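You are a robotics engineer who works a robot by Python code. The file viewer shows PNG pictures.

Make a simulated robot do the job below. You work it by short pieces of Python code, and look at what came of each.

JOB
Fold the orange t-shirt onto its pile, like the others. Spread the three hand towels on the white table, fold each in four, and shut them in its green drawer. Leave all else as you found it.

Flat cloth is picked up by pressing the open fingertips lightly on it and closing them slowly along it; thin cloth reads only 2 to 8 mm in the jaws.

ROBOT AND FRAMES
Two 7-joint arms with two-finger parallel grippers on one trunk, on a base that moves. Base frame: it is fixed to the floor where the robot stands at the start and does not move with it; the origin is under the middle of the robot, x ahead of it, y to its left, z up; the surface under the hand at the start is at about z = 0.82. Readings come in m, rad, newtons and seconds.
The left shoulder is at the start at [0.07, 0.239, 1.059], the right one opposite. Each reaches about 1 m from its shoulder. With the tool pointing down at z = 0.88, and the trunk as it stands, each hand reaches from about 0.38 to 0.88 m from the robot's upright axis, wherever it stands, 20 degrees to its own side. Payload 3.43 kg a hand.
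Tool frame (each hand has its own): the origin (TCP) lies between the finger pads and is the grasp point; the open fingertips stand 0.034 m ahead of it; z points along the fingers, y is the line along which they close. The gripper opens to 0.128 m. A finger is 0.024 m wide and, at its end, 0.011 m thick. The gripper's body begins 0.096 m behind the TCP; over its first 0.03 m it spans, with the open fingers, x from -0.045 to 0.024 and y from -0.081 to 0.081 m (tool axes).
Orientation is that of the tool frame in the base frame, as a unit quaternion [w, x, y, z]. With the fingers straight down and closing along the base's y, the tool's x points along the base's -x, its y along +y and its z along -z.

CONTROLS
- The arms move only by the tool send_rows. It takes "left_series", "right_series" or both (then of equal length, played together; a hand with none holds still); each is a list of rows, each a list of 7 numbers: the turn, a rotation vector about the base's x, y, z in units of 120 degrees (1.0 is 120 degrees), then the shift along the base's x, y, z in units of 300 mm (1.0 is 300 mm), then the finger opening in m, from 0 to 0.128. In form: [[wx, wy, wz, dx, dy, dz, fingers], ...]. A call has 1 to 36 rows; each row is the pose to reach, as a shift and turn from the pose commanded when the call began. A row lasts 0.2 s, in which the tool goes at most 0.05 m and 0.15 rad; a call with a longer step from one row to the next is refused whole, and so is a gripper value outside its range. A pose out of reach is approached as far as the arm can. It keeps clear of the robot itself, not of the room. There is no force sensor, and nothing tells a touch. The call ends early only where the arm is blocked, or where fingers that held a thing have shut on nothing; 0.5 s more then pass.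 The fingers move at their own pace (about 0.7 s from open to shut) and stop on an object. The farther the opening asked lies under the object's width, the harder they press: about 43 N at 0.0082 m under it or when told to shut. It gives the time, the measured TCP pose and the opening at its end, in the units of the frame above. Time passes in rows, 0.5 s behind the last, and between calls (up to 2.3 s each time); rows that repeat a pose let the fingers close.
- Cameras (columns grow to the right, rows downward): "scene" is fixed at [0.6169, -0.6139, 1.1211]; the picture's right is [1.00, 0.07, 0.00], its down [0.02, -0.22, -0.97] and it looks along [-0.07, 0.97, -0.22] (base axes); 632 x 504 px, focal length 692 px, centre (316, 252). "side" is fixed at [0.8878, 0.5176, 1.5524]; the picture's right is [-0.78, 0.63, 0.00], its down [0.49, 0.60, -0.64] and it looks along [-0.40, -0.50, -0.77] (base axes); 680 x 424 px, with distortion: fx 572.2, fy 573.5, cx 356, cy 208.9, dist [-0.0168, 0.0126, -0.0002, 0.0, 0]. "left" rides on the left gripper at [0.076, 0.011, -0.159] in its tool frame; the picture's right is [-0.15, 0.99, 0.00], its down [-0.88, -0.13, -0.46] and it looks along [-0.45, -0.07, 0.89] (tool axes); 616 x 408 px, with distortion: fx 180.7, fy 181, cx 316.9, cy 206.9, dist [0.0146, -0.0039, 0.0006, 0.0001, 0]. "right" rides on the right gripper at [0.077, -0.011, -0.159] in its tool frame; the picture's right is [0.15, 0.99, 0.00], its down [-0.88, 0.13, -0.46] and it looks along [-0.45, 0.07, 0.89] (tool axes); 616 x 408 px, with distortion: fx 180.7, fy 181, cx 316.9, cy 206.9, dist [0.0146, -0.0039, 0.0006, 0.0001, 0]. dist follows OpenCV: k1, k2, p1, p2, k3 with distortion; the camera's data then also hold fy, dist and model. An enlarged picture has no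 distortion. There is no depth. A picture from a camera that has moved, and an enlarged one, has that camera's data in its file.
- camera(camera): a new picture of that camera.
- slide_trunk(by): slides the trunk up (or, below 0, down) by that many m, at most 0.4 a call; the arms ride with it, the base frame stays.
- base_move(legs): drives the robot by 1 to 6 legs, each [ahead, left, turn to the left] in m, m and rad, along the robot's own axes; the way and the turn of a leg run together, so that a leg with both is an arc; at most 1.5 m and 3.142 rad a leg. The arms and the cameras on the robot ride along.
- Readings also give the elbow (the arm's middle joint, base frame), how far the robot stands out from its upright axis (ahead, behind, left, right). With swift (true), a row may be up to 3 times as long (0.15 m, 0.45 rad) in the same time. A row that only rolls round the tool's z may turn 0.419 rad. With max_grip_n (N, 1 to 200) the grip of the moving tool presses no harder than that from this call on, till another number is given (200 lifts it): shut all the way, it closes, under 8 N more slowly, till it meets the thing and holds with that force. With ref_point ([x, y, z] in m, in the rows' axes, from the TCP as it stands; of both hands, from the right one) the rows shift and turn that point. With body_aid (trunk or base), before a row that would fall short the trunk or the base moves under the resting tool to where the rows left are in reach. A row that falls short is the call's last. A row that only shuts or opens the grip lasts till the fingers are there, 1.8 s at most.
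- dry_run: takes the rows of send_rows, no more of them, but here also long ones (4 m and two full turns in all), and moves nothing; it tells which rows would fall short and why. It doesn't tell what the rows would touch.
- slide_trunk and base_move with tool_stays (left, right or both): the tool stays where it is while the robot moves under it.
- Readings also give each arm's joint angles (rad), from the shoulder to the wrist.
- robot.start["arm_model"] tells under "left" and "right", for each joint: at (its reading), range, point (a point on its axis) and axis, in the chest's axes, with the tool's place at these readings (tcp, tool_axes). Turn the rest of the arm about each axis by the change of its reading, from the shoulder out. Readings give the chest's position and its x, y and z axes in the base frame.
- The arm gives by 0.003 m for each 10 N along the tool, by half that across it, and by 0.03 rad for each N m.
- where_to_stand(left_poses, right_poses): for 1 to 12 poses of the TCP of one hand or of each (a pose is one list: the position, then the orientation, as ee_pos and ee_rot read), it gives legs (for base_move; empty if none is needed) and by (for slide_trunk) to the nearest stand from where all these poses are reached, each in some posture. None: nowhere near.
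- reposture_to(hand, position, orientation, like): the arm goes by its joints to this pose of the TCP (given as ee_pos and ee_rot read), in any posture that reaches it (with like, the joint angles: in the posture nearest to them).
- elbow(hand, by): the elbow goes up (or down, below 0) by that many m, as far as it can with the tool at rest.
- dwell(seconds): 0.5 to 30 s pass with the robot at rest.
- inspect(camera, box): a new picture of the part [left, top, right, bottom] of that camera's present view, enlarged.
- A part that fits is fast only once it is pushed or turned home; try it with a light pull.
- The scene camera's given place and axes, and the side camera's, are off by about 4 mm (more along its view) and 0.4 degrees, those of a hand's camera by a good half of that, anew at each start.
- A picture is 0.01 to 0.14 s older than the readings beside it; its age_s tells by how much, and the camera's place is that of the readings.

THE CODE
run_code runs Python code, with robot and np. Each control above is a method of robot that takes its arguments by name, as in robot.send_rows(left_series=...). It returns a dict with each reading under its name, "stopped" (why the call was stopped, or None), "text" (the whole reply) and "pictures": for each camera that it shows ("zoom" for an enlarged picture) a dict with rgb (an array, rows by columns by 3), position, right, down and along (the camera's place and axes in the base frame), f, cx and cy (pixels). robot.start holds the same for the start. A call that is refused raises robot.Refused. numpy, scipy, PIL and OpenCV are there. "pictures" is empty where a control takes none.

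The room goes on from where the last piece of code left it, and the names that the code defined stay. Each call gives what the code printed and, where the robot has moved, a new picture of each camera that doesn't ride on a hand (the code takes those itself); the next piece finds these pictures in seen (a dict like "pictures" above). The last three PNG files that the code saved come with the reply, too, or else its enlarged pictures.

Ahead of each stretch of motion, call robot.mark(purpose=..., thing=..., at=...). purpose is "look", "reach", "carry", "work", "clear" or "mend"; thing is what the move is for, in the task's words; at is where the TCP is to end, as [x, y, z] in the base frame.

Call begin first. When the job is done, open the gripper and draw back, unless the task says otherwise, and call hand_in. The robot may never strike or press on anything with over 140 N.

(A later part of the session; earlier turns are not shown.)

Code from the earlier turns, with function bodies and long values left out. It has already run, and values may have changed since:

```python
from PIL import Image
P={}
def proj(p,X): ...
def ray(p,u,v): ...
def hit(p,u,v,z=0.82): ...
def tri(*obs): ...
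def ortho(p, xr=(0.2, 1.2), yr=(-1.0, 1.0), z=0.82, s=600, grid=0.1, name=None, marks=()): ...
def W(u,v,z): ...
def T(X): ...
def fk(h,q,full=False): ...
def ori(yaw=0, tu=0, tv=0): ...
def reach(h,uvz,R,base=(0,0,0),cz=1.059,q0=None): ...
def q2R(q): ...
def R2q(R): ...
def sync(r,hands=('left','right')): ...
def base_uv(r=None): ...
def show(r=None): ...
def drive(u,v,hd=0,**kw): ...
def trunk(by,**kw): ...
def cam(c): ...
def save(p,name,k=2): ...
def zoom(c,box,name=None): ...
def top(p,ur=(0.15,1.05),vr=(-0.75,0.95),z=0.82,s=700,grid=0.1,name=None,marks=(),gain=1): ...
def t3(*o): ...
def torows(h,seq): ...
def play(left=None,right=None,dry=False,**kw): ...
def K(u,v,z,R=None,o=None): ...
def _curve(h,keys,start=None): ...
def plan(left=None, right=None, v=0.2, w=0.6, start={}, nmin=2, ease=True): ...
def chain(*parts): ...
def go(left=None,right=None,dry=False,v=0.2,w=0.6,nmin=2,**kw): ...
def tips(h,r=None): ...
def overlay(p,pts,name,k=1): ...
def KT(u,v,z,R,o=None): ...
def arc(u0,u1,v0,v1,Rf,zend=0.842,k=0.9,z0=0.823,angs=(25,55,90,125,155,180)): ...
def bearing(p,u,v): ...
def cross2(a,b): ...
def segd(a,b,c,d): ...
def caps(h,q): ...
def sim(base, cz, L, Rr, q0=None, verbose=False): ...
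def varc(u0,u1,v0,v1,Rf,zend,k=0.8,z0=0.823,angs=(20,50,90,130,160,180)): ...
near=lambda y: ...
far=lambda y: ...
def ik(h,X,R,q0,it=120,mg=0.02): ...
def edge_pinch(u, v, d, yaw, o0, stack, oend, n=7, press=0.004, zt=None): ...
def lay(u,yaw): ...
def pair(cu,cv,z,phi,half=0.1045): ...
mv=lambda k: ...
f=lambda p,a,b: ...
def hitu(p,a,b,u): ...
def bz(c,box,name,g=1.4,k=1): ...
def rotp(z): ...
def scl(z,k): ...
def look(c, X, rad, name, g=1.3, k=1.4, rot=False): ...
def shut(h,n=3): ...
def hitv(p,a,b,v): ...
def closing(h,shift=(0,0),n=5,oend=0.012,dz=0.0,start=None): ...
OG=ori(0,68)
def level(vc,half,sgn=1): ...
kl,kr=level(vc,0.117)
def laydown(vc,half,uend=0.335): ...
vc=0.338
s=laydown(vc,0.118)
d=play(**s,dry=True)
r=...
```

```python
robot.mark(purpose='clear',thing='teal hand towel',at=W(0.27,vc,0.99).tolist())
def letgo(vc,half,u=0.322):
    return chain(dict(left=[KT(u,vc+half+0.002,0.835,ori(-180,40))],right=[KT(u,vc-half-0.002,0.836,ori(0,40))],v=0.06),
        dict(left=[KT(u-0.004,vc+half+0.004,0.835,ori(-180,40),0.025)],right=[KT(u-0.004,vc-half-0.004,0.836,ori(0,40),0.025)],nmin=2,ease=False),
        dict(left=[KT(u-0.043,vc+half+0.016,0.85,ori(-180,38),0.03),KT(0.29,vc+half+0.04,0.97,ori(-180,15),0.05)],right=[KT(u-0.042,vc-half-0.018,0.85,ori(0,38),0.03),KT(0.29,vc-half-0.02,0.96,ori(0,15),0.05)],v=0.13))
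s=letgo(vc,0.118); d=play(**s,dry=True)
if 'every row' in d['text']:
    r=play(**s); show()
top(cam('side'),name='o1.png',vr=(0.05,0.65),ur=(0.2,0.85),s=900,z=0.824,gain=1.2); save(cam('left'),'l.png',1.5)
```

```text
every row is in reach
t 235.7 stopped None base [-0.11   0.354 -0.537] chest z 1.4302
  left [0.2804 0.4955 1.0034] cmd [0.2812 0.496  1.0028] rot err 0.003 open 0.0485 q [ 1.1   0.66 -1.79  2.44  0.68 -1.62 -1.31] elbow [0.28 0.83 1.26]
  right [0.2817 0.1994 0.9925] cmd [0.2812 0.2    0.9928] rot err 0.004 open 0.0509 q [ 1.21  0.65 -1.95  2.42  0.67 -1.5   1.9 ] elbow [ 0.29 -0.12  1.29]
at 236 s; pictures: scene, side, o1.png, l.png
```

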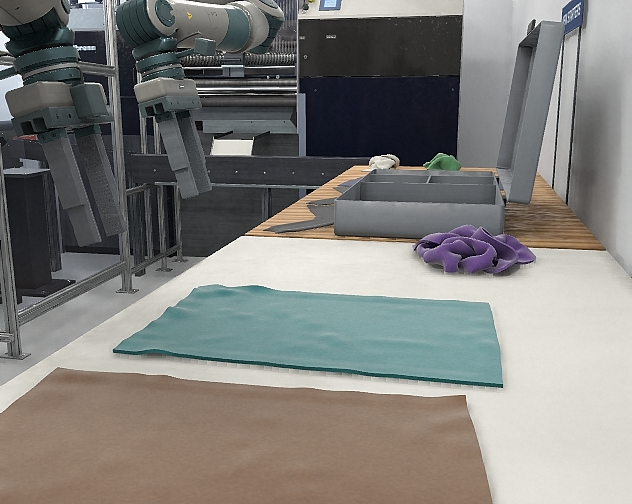

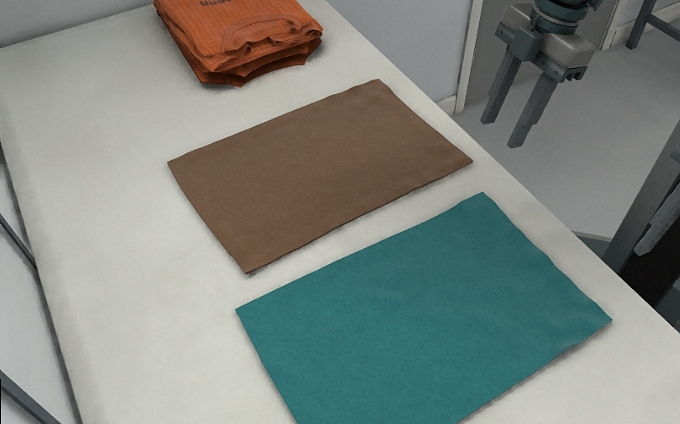

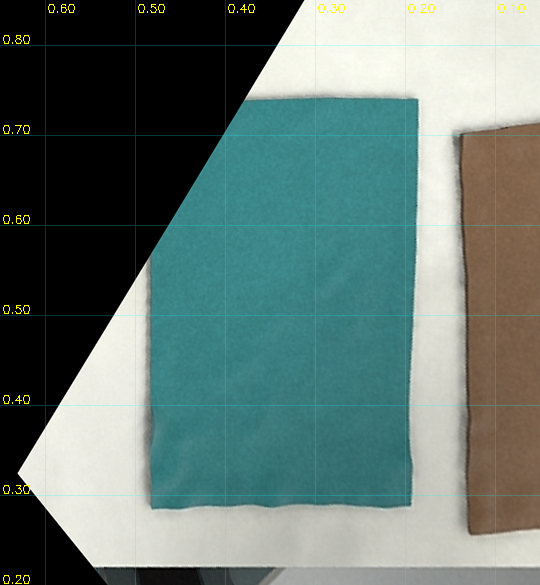

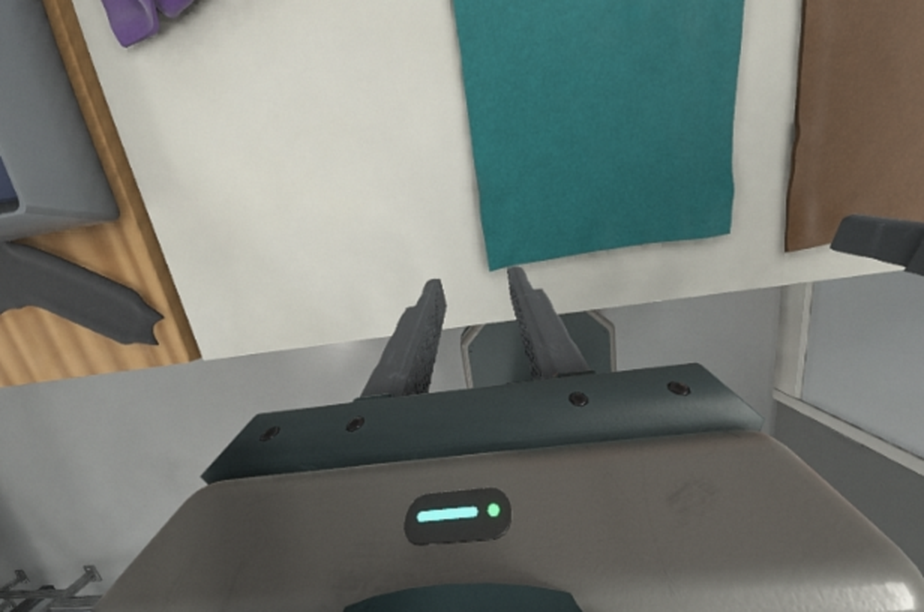

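```python
robot.mark(purpose='reach',thing='purple hand towel',at=W(0.63,0.82,0.856).tolist())
r=drive(-0.10,0.67,0); show()
r=go(left=[K(0.57,0.80,0.99,ori(-180,8),0.07)],v=0.2); show()
Lk=scl(cam('left'),2); Image.fromarray(np.clip(Lk['rgb'][:500,250:1000]*1.5,0,255).astype('uint8')).save('l.png')
zl=look('left',(0.68,0.80,0.84),0.1,'z1.png',1.6,k=1.6)
top(P['left'],name='o1.png',vr=(0.6,1.0),ur=(0.5,0.9),s=1600,z=0.835,gain=1.5,grid=0.05)
```

```text
t 237.9 stopped None base [-0.102  0.668  0.036] chest z 1.4302
  left [0.2887 0.8103 1.004 ] cmd [0.2887 0.8103 1.004 ] rot err 0.000 open 0.0485 q [ 1.1   0.66 -1.79  2.44  0.69 -1.62 -1.3 ] elbow [0.28 1.14 1.26]
  right [0.2916 0.5138 0.9922] cmd [0.2916 0.5138 0.9922] rot err 0.000 open 0.0509 q [ 1.21  0.65 -1.96  2.42  0.67 -1.5   1.9 ] elbow [0.3  0.19 1.29]
t 241.3 stopped None base [-0.102  0.668  0.036] chest z 1.4302
  left [0.5694 0.8015 0.9901] cmd [0.57 0.8  0.99] rot err 0.003 open 0.0694 q [ 1.26  0.47 -1.64  1.5   1.18 -1.28 -2.04] elbow [0.35 1.07 1.31]
  right [0.2919 0.516  0.9924] cmd [0.2916 0.5138 0.9922] rot err 0.003 open 0.0509 q [ 1.21  0.65 -1.96  2.42  0.67 -1.5   1.9 ] elbow [0.3  0.19 1.29]
at 241 s; pictures: scene, side, l.png, z1.png, o1.png
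```

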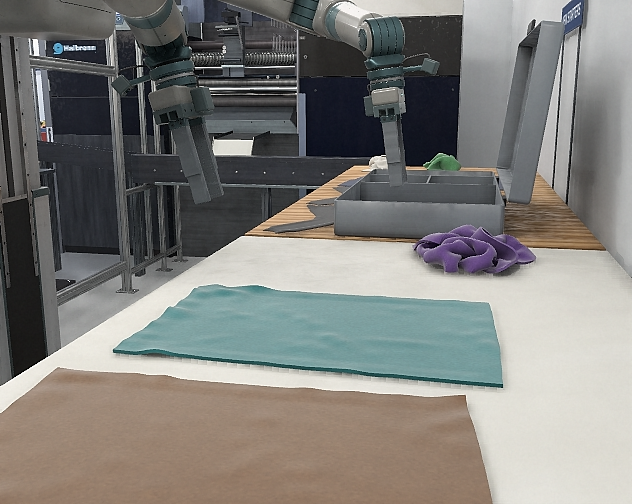

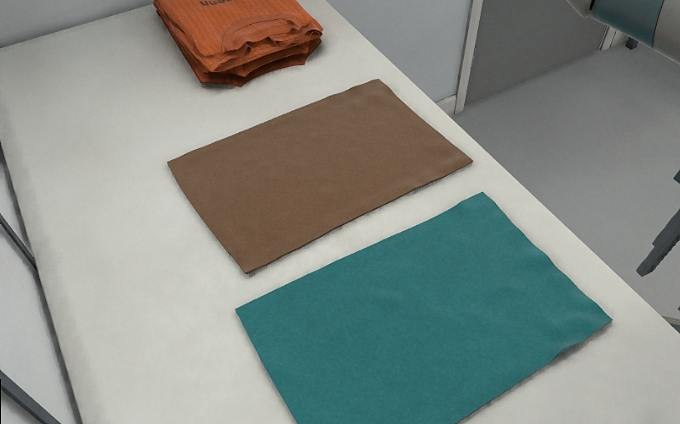

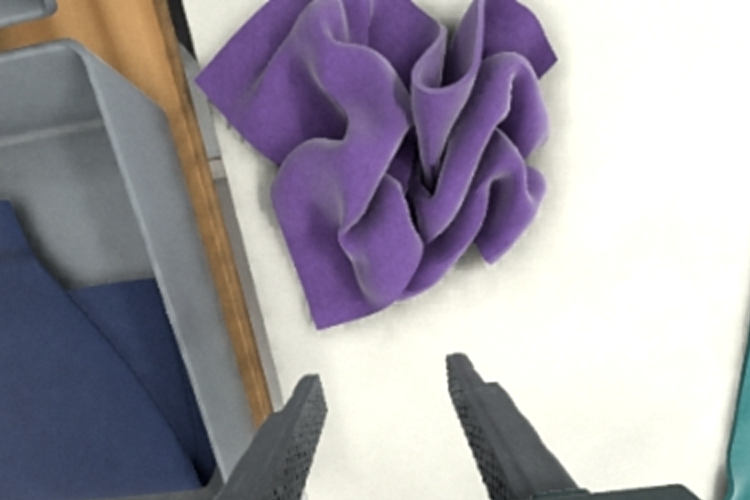

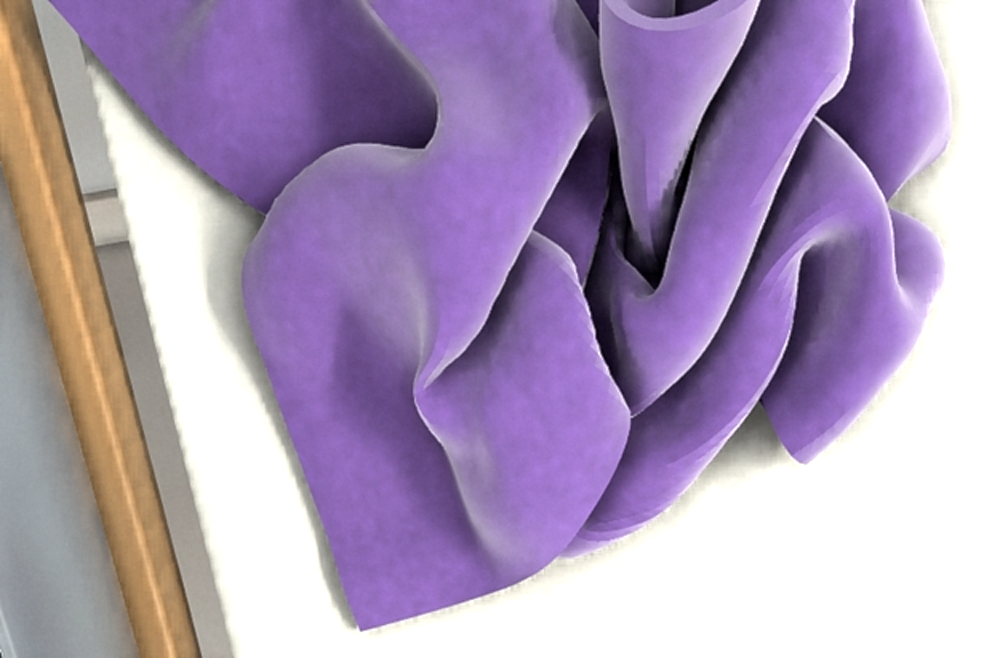

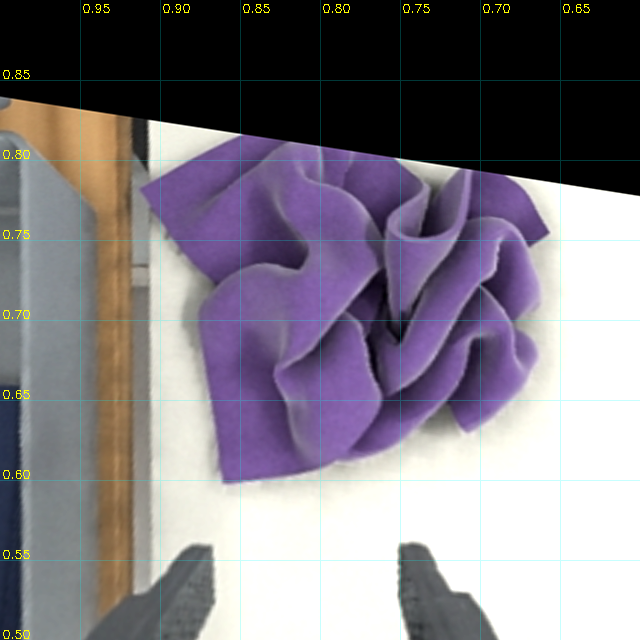

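```python
A=T(hit(zl,360,628,0.824)); print(A)
O=ori(-218); bis=np.array([0.78,-0.62]); c=A[:2]+0.019*bis
s=chain(dict(left=[K(c[0],c[1],0.885,O,0.07)],v=0.18),dict(left=[K(c[0],c[1],0.8535)],v=0.07))
d=play(**s,dry=True)
if 'every row' in d['text']:
    r=play(**s); show(); bz('left',[240,120,400,225],'z1.png',1.3)
```

```text
[0.5971 0.8624 0.824 ]
left hand would fall short: row 7, 8, 9, 10, 11 (row 7: joint 7 at its end (1 is at the shoulder); short by 0.012 m and 0.07 rad; another posture of the arm reaches the last pose; with body_aid the robot looks for a place from which the rows are in reach)
at 241 s; pictures: scene, side
```

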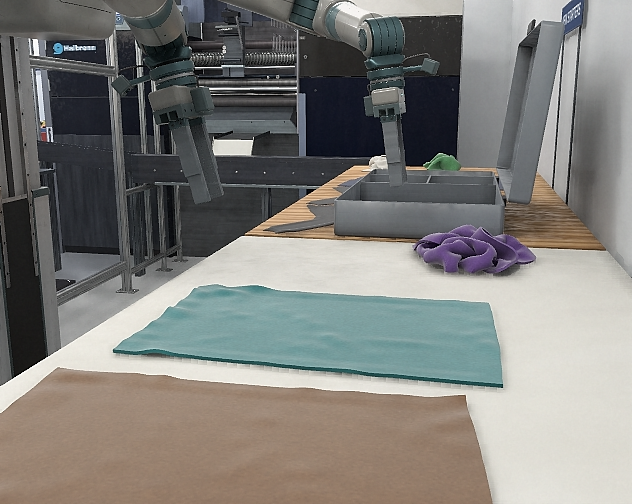

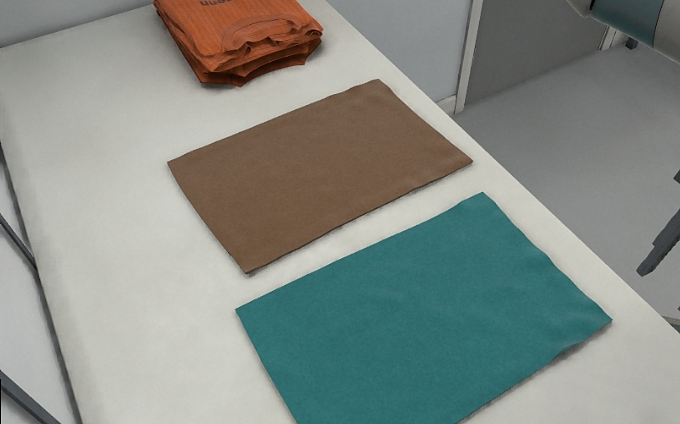

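```python
O=ori(-207,8*0.89,-8*0.454); c=A[:2]+0.020*np.array([0.76,-0.65])
s=chain(dict(left=[KT(c[0],c[1],0.852,O,0.07)],v=0.18),dict(left=[KT(c[0],c[1],0.8205,O)],v=0.07))
d=play(**s,dry=True)
if 'every row' in d['text']:
    r=play(**s); show(); bz('left',[240,120,400,225],'z1.png',1.3)
```

```text
every row is in reach
t 243.6 stopped None base [-0.102  0.668  0.036] chest z 1.4303
  left [0.6082 0.8531 0.8553] cmd [0.6081 0.8515 0.8542] rot err 0.005 open 0.0696 q [ 1.11  0.4  -1.68  1.05  1.28 -0.98 -2.86] elbow [0.33 1.05 1.25]
  right [0.2915 0.5162 0.9927] cmd [0.2916 0.5138 0.9922] rot err 0.002 open 0.0509 q [ 1.21  0.65 -1.96  2.42  0.67 -1.5   1.9 ] elbow [0.3  0.19 1.29]
at 244 s; pictures: scene, side, z1.png
```

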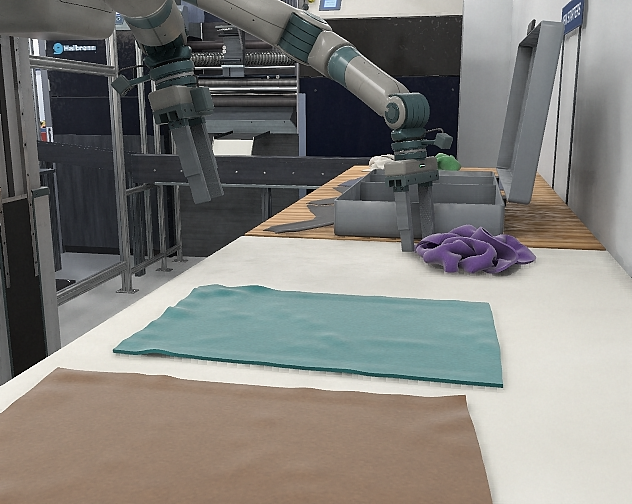

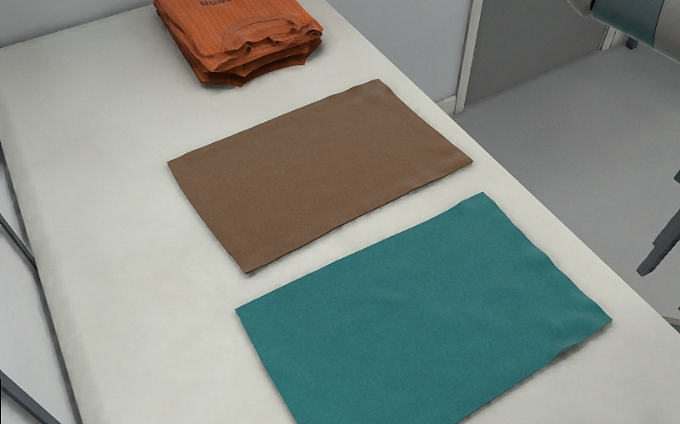

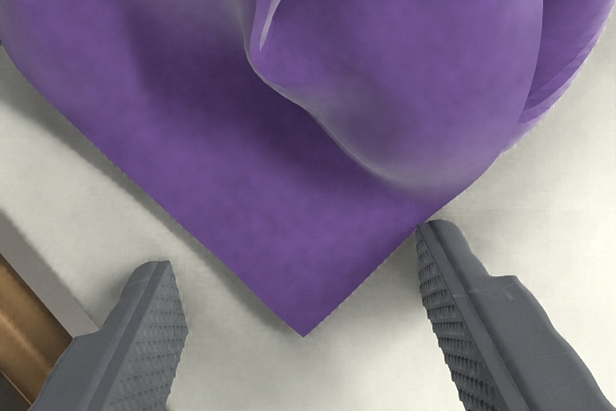

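```python
r=play(left=closing('left')); show(); bz('left',[240,120,400,225],'z1.png',1.3)
kl=[KT(0.635,0.82,0.93,ori(-200,9,-3)),KT(0.65,0.76,1.10,ori(-192,11)),KT(0.64,0.71,1.27,ori(-185,15)),KT(0.63,0.68,1.40,ori(-180,20))]
kr=[KT(0.34,0.53,0.99,ori(0,20)),KT(0.38,0.56,1.06,ori(0,35)),KT(0.43,0.60,1.13,ori(0,52)),KT(0.47,0.64,1.19,ori(0,65),0.05)]
d=go(left=kl,right=kr,dry=True)
if 'every row' in d['text'] and r['left_opening']>0.002:
    robot.mark(purpose='work',thing='purple hand towel',at=kl[-1][0].tolist())
    r=go(left=kl,right=kr,v=0.2); show()
    R8=scl(rotp(cam('right')),1.5); Image.fromarray(np.clip(R8['rgb']*1.3,0,255).astype('uint8')).save('r.png')
```

```text
t 255.5 stopped None base [-0.102  0.668  0.036] chest z 1.4303
  left [0.6078 0.8528 0.8553] cmd [0.6081 0.8515 0.8542] rot err 0.005 open 0.005 q [ 1.11  0.41 -1.68  1.06  1.27 -0.98 -2.85] elbow [0.33 1.05 1.25]
  right [0.2917 0.5161 0.9925] cmd [0.2916 0.5138 0.9922] rot err 0.003 open 0.0509 q [ 1.21  0.65 -1.96  2.42  0.67 -1.5   1.9 ] elbow [0.3  0.19 1.29]
every row is in reach
t 259.5 stopped None base [-0.102  0.668  0.036] chest z 1.4296
  left [0.6188 0.6814 1.4315] cmd [0.6184 0.68   1.4319] rot err 0.001 open 0.005 q [ 1.87  0.21 -1.44  1.32  1.49 -1.68 -2.04] elbow [0.37 0.97 1.56]
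  right [0.4399 0.6419 1.205 ] cmd [0.4392 0.64   1.2044] rot err 0.003 open 0.0509 q [ 1.5   0.22 -1.95  2.39  0.29 -2.03  2.08] elbow [0.39 0.36 1.39]
at 260 s; pictures: scene, side, z1.png, r.png
```

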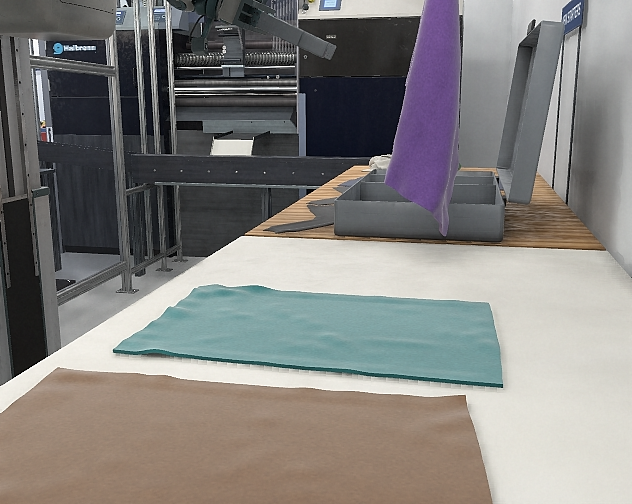

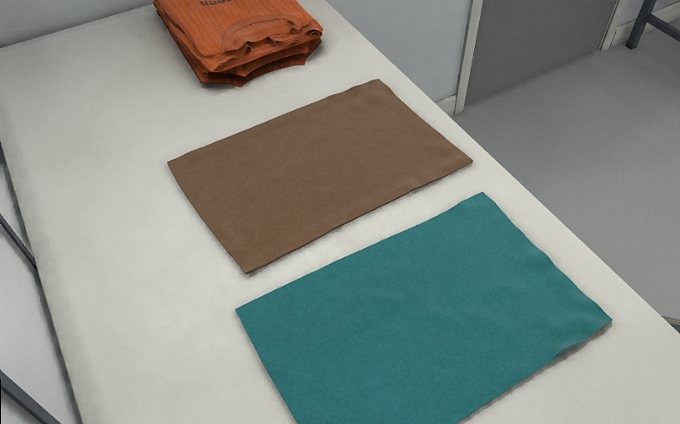

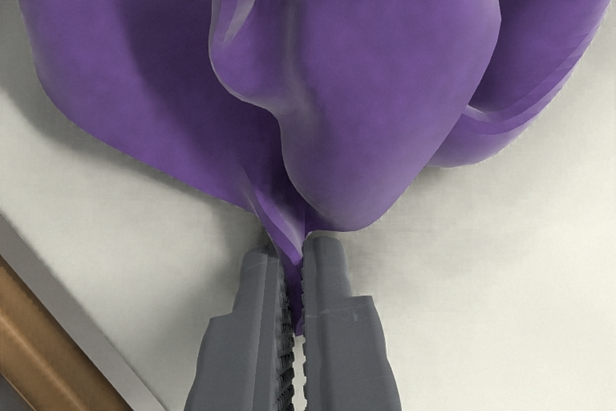

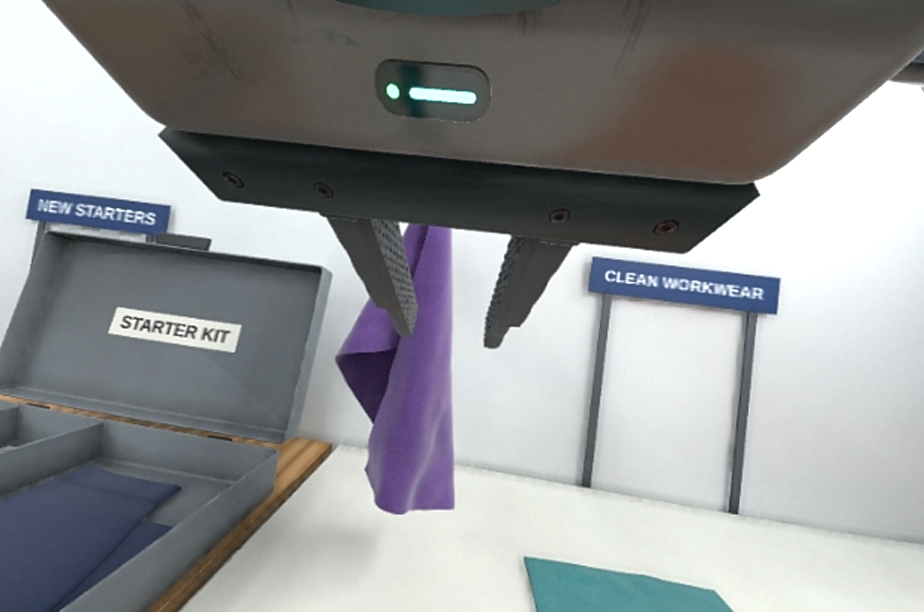

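```python
zr=look('right',(0.64,0.71,1.12),0.2,'z1.png',1.5,k=1.6,rot=True)
zs=look('scene',(0.64,0.68,1.08),0.2,'z2.png',1.4,k=1.4)
zl=look('left',(0.64,0.70,1.25),0.14,'z3.png',1.2,k=1.2)
```

```text
at 266 s; pictures: z1.png, z2.png, z3.png
```

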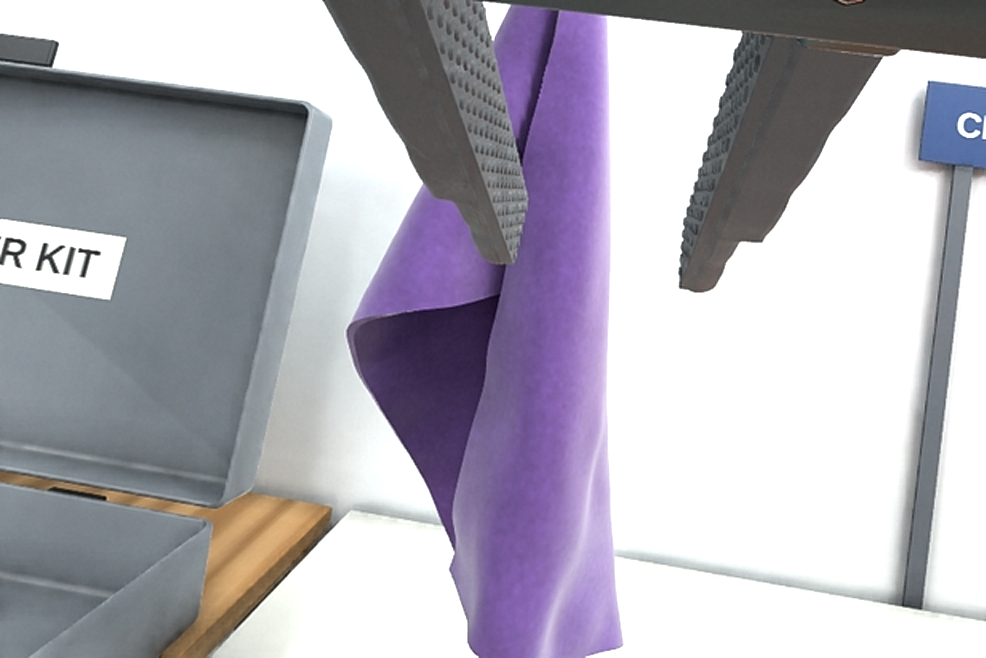

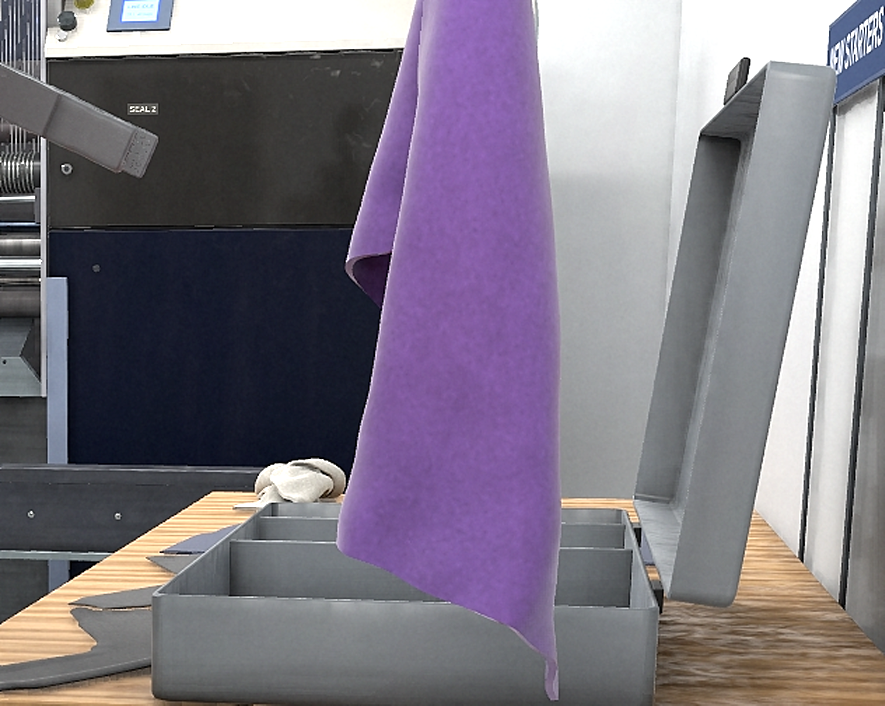

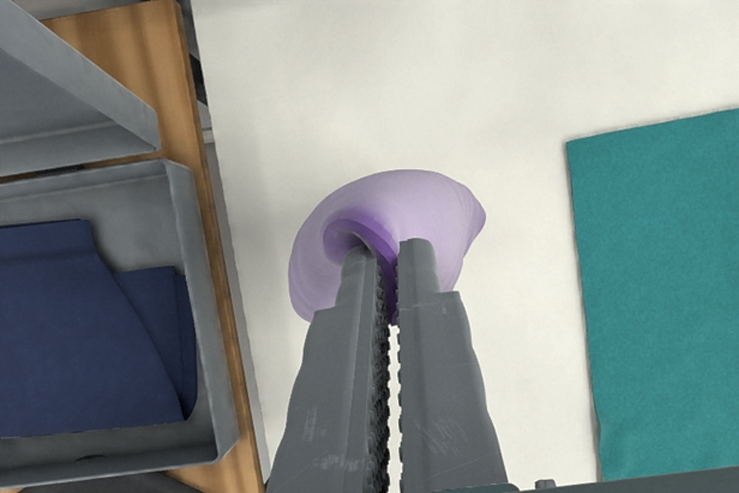

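```python
robot.mark(purpose='work',thing='purple hand towel',at=W(0.62,0.68,1.43).tolist())
r=go(left=[KT(0.63,0.67,1.40,ori(-122,20))],right=[KT(0.47,0.65,1.16,ori(0,68),0.05)],w=0.5); show()
```

```text
t 269.6 stopped None base [-0.102  0.668  0.036] chest z 1.43
  left [0.6184 0.6717 1.4315] cmd [0.6184 0.67   1.4319] rot err 0.005 open 0.0048 q [ 1.86  0.19 -1.4   1.31  1.46 -1.71 -1.02] elbow [0.38 0.95 1.56]
  right [0.4383 0.6518 1.1732] cmd [0.4385 0.65   1.1727] rot err 0.004 open 0.0509 q [ 1.52  0.13 -2.12  2.33  0.24 -2.03  2.23] elbow [0.39 0.4  1.39]
at 270 s; pictures: scene, side
```

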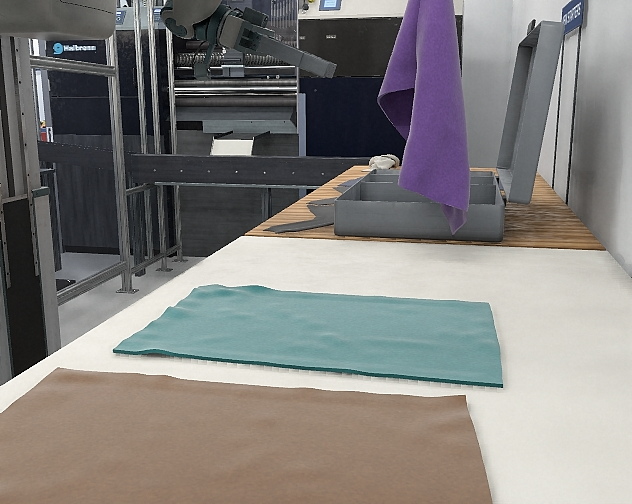

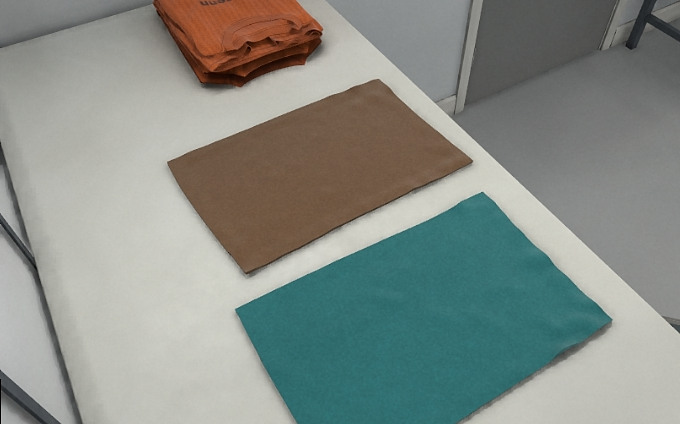

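```python
zr=look('right',(0.63,0.67,1.10),0.19,'z1.png',1.7,k=1.6,rot=True)
zs=look('scene',(0.63,0.68,1.08),0.2,'z2.png',1.5,k=1.4)
```

```text
at 270 s; pictures: z1.png, z2.png
```

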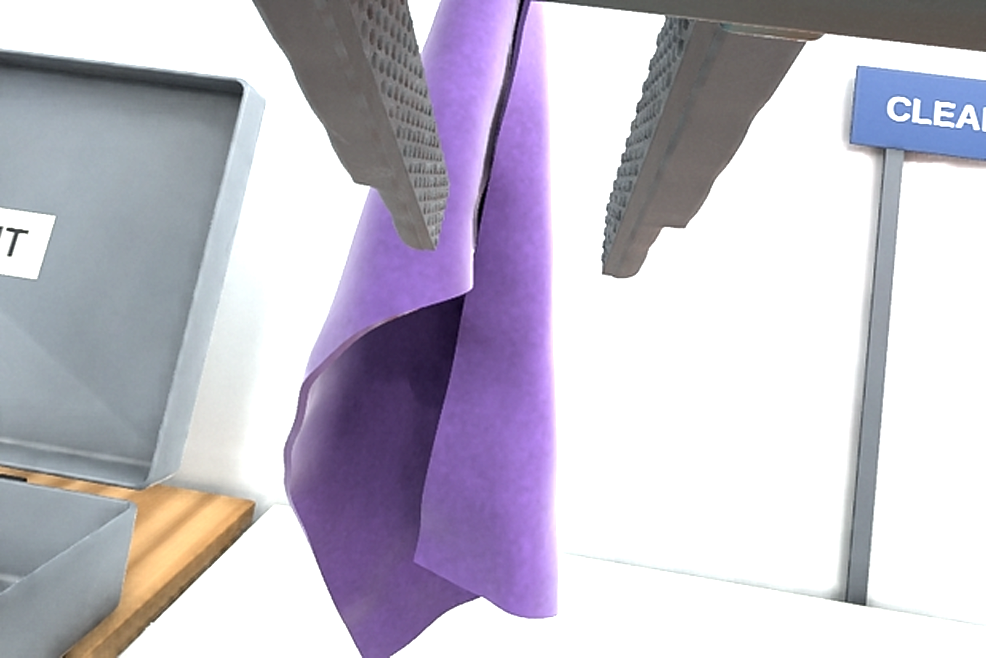

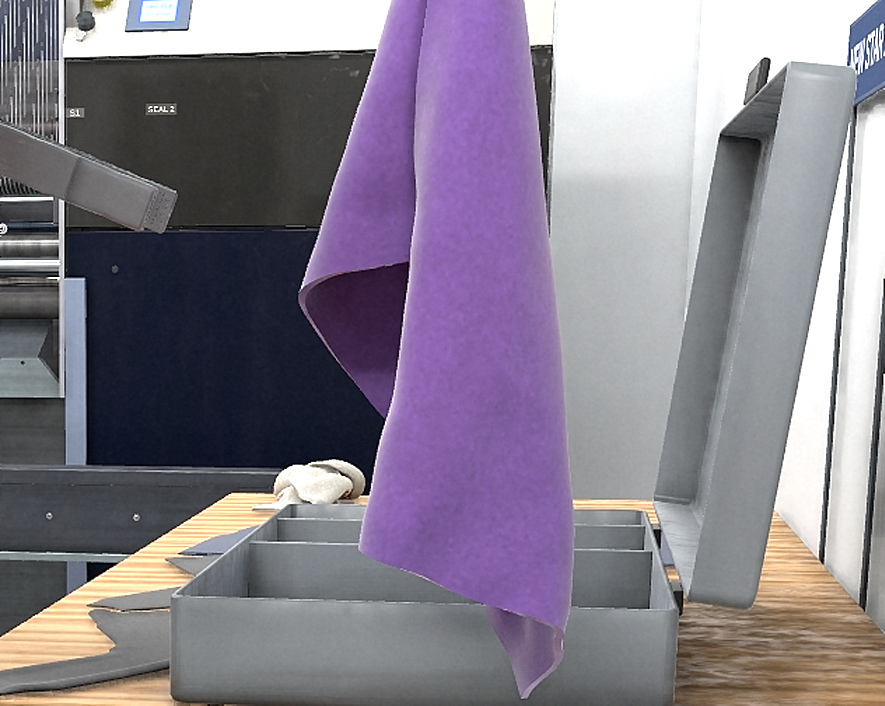

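```python
print('fold',t3((zr,352,337),(zs,302,288)),'D',t3((zr,413,560),(zs,360,548)),'B?',t3((zr,472,288),(zs,408,262)))
zr0,zs0=zr,zs
zr=look('right',(0.63,0.665,1.15),0.05,'z1.png',1.6,k=1.4,rot=True)
zs=look('scene',(0.61,0.68,1.14),0.07,'z2.png',1.6,k=1.2)
zl=look('left',(0.62,0.68,1.2),0.14,'z3.png',1.2,k=1.2)
```

```text
fold (array([0.5417, 0.723 , 1.1083]), [0.0061, 0.0061]) D (array([0.5896, 0.6882, 0.9757]), [0.0114, 0.0114]) B? (array([0.6075, 0.6807, 1.1263]), [0.0027, 0.0027])
at 270 s; pictures: z1.png, z2.png, z3.png
```

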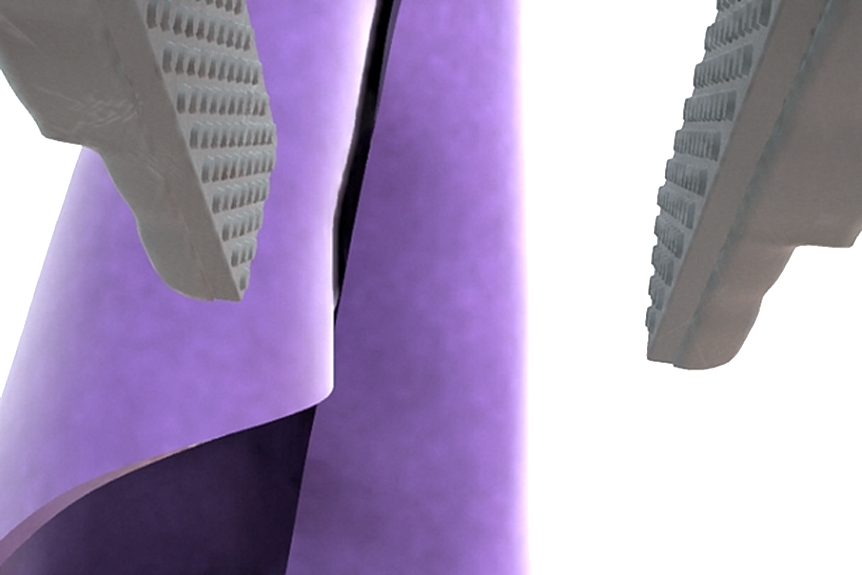

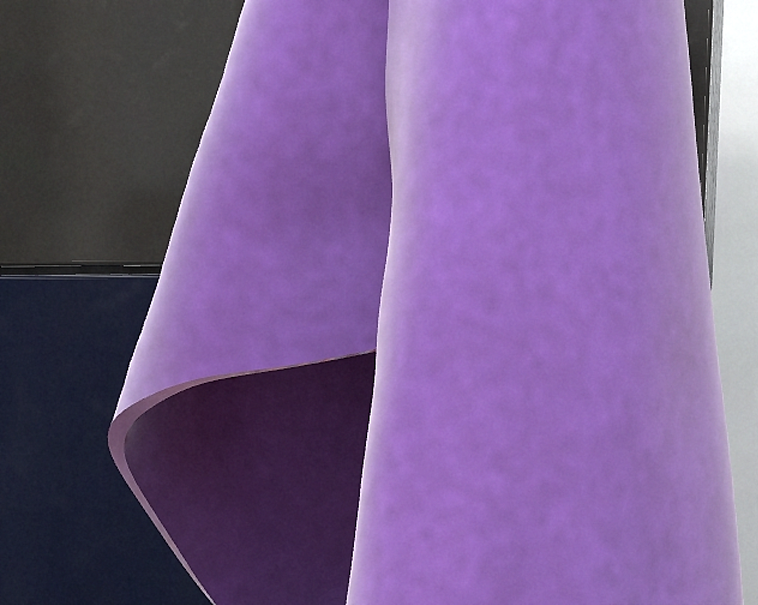

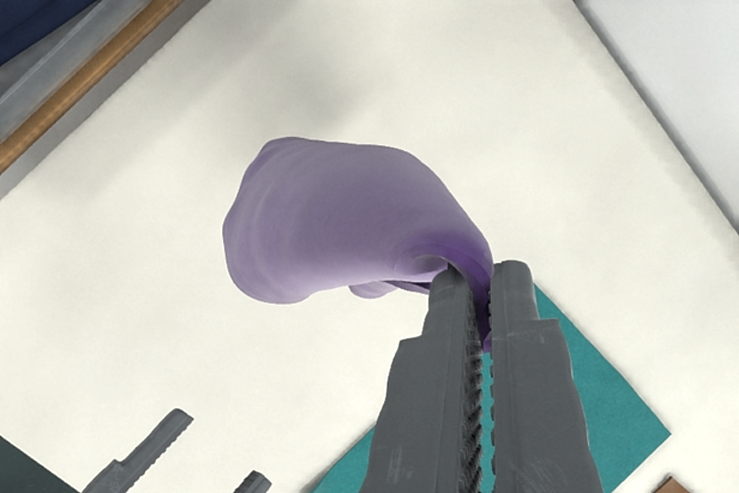

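```python
kl=[KT(0.63,0.67,1.42,ori(-40,20))]; kr=[KT(0.47,0.655,1.05,ori(0,58),0.045)]
d=go(left=kl,right=kr,dry=True)
if 'every row' in d['text']:
    r=go(left=kl,right=kr,w=0.5); show()
```

```text
every row is in reach
t 273.6 stopped None base [-0.102  0.668  0.036] chest z 1.4295
  left [0.619  0.6711 1.4515] cmd [0.6184 0.67   1.4519] rot err 0.005 open 0.0046 q [ 1.87  0.17 -1.36  1.26  1.45 -1.75  0.38] elbow [0.38 0.95 1.56]
  right [0.4409 0.6565 1.0687] cmd [0.4412 0.655  1.068 ] rot err 0.007 open 0.0448 q [ 1.4   0.14 -2.17  2.17  0.24 -1.83  2.25] elbow [0.39 0.39 1.34]
at 274 s; pictures: scene, side
```

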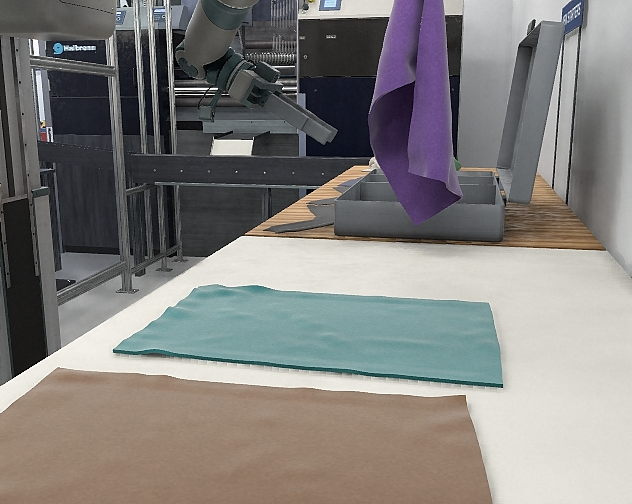

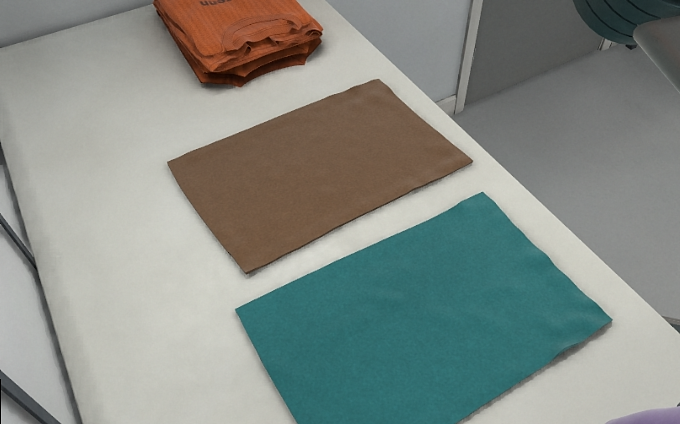

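```python
zr=look('right',(0.63,0.67,1.06),0.17,'z1.png',1.7,k=1.6,rot=True)
zs=look('scene',(0.63,0.68,1.08),0.2,'z2.png',1.6,k=1.4)
```

```text
at 275 s; pictures: z1.png, z2.png
```

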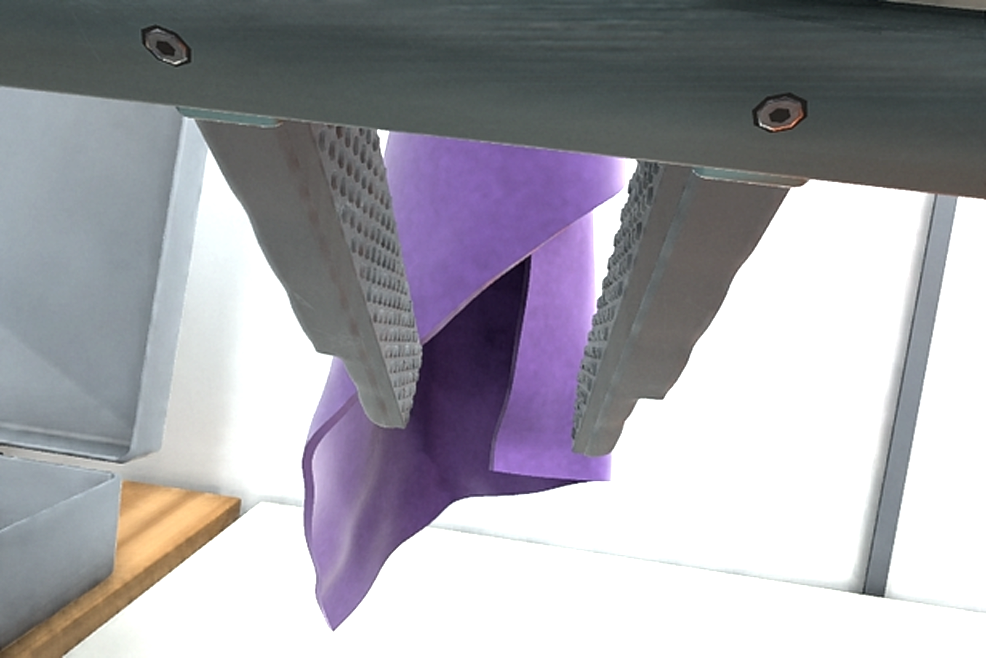

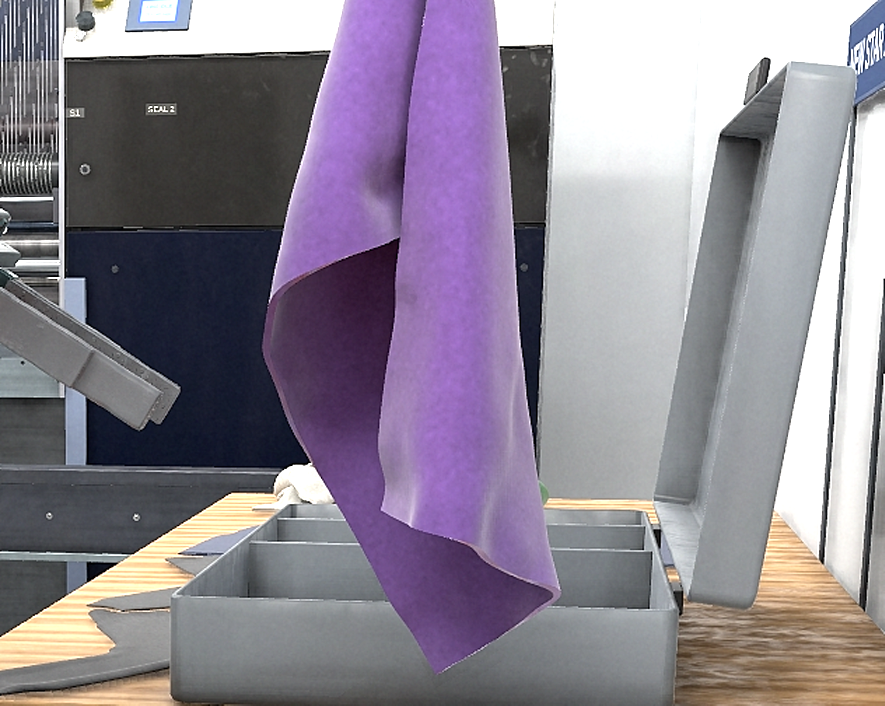

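```python
print('D',t3((zr,491,470),(zs,383,510)))
for a,b in [((540,475),(400,520)),((570,478),(412,526)),((590,479),(440,535)),((610,480),(478,545)),((610,480),(412,526)),((498,430),(380,455)),((333,630),(440,673)),((308,447),(265,350))]: print(a,b,t3((zr,*a),(zs,*b)))
zr1=look('right',(0.61,0.65,1.0),0.05,'z1.png',1.7,k=1.2,rot=True)
zs1=look('scene',(0.62,0.65,1.0),0.06,'z2.png',1.6,k=1.0)
```

```text
D (array([0.6   , 0.6584, 0.9924]), [0.0011, 0.0011])
(540, 475) (400, 520) (array([0.6116, 0.6342, 0.99  ]), [0.0013, 0.0013])
(570, 478) (412, 526) (array([0.6194, 0.6187, 0.9886]), [0.0013, 0.0013])
(590, 479) (440, 535) (array([0.6354, 0.607 , 0.9853]), [0.0012, 0.0012])
(610, 480) (478, 545) (array([0.6562, 0.5939, 0.9814]), [0.0005, 0.0005])
(610, 480) (412, 526) (array([0.6206, 0.5986, 0.9906]), [0.0009, 0.0009])
(498, 430) (380, 455) (array([0.5962, 0.6579, 1.0184]), [0.0041, 0.0041])
(333, 630) (440, 673) (array([0.631 , 0.734 , 0.8839]), [0.0002, 0.0002])
(308, 447) (265, 350) (array([0.5134, 0.7223, 1.0484]), [0.0308, 0.0308])
at 275 s; pictures: z1.png, z2.png
```

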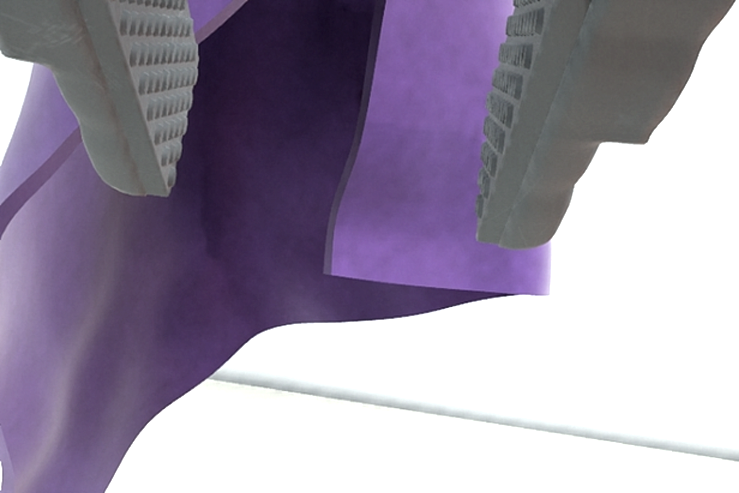

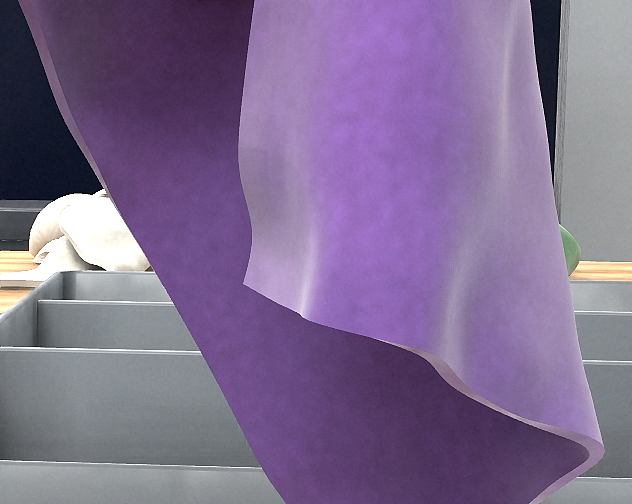

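```python
OG=ori(0,70)
kr=[KT(0.55,0.637,1.028,OG,0.072),KT(0.626,0.637,1.003,OG)]
robot.mark(purpose='reach',thing='purple hand towel',at=kr[-1][0].tolist())
d=go(right=kr,dry=True)
if 'every row' in d['text']:
    r=go(right=kr,v=0.1); show()
zr1=look('right',(0.615,0.64,1.0),0.06,'z1.png',1.7,k=1.0,rot=True)
zs1=look('scene',(0.61,0.65,1.0),0.06,'z2.png',1.6,k=1.0)
```

```text
every row is in reach
t 277.8 stopped None base [-0.102  0.668  0.036] chest z 1.4301
  left [0.6191 0.6711 1.4513] cmd [0.6184 0.67   1.4519] rot err 0.005 open 0.0046 q [ 1.86  0.17 -1.36  1.27  1.45 -1.75  0.38] elbow [0.38 0.95 1.56]
  right [0.5935 0.6387 1.015 ] cmd [0.5941 0.637  1.0146] rot err 0.007 open 0.0718 q [ 1.28  0.22 -2.15  1.69 -0.08 -1.48  2.15] elbow [0.37 0.36 1.29]
at 280 s; pictures: scene, side, z1.png, z2.png
```

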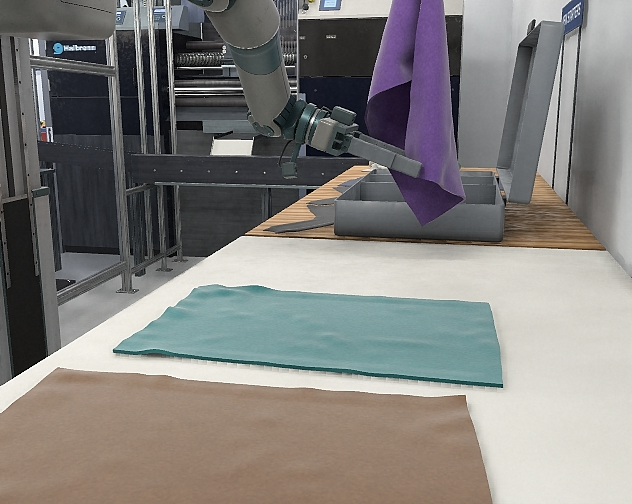

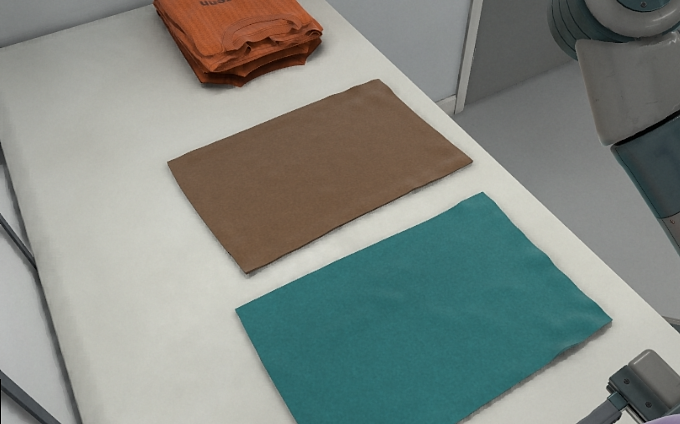

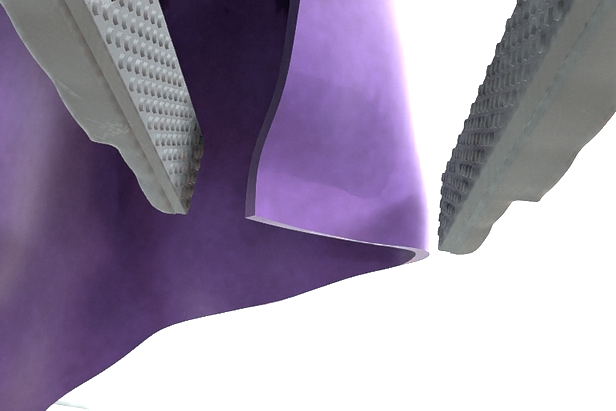

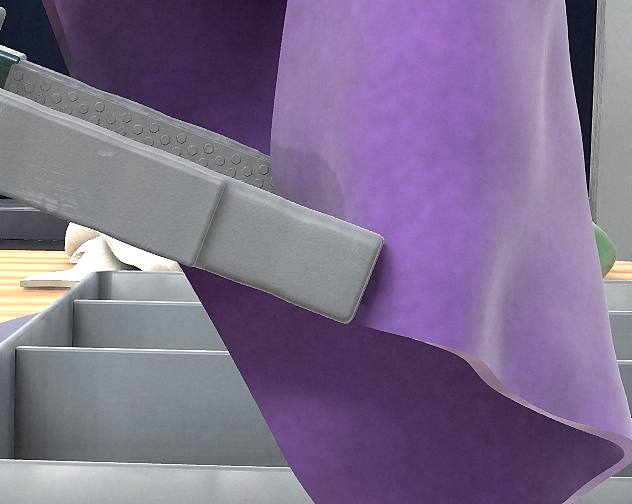

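```python
r=play(right=closing('right',(0.005,0.0),n=3,oend=0.01)); show()
zr1=look('right',(0.615,0.64,1.0),0.06,'z1.png',1.7,k=1.0,rot=True)
zs1=look('scene',(0.61,0.65,1.0),0.06,'z2.png',1.6,k=1.0)
```

```text
t 286.2 stopped None base [-0.102  0.668  0.036] chest z 1.4301
  left [0.619  0.671  1.4515] cmd [0.6184 0.67   1.4519] rot err 0.005 open 0.0046 q [ 1.86  0.17 -1.36  1.27  1.45 -1.75  0.38] elbow [0.38 0.95 1.56]
  right [0.5992 0.6385 1.0154] cmd [0.5991 0.637  1.0146] rot err 0.007 open 0.0035 q [ 1.28  0.22 -2.14  1.68 -0.07 -1.46  2.14] elbow [0.37 0.36 1.29]
at 286 s; pictures: scene, side, z1.png, z2.png
```

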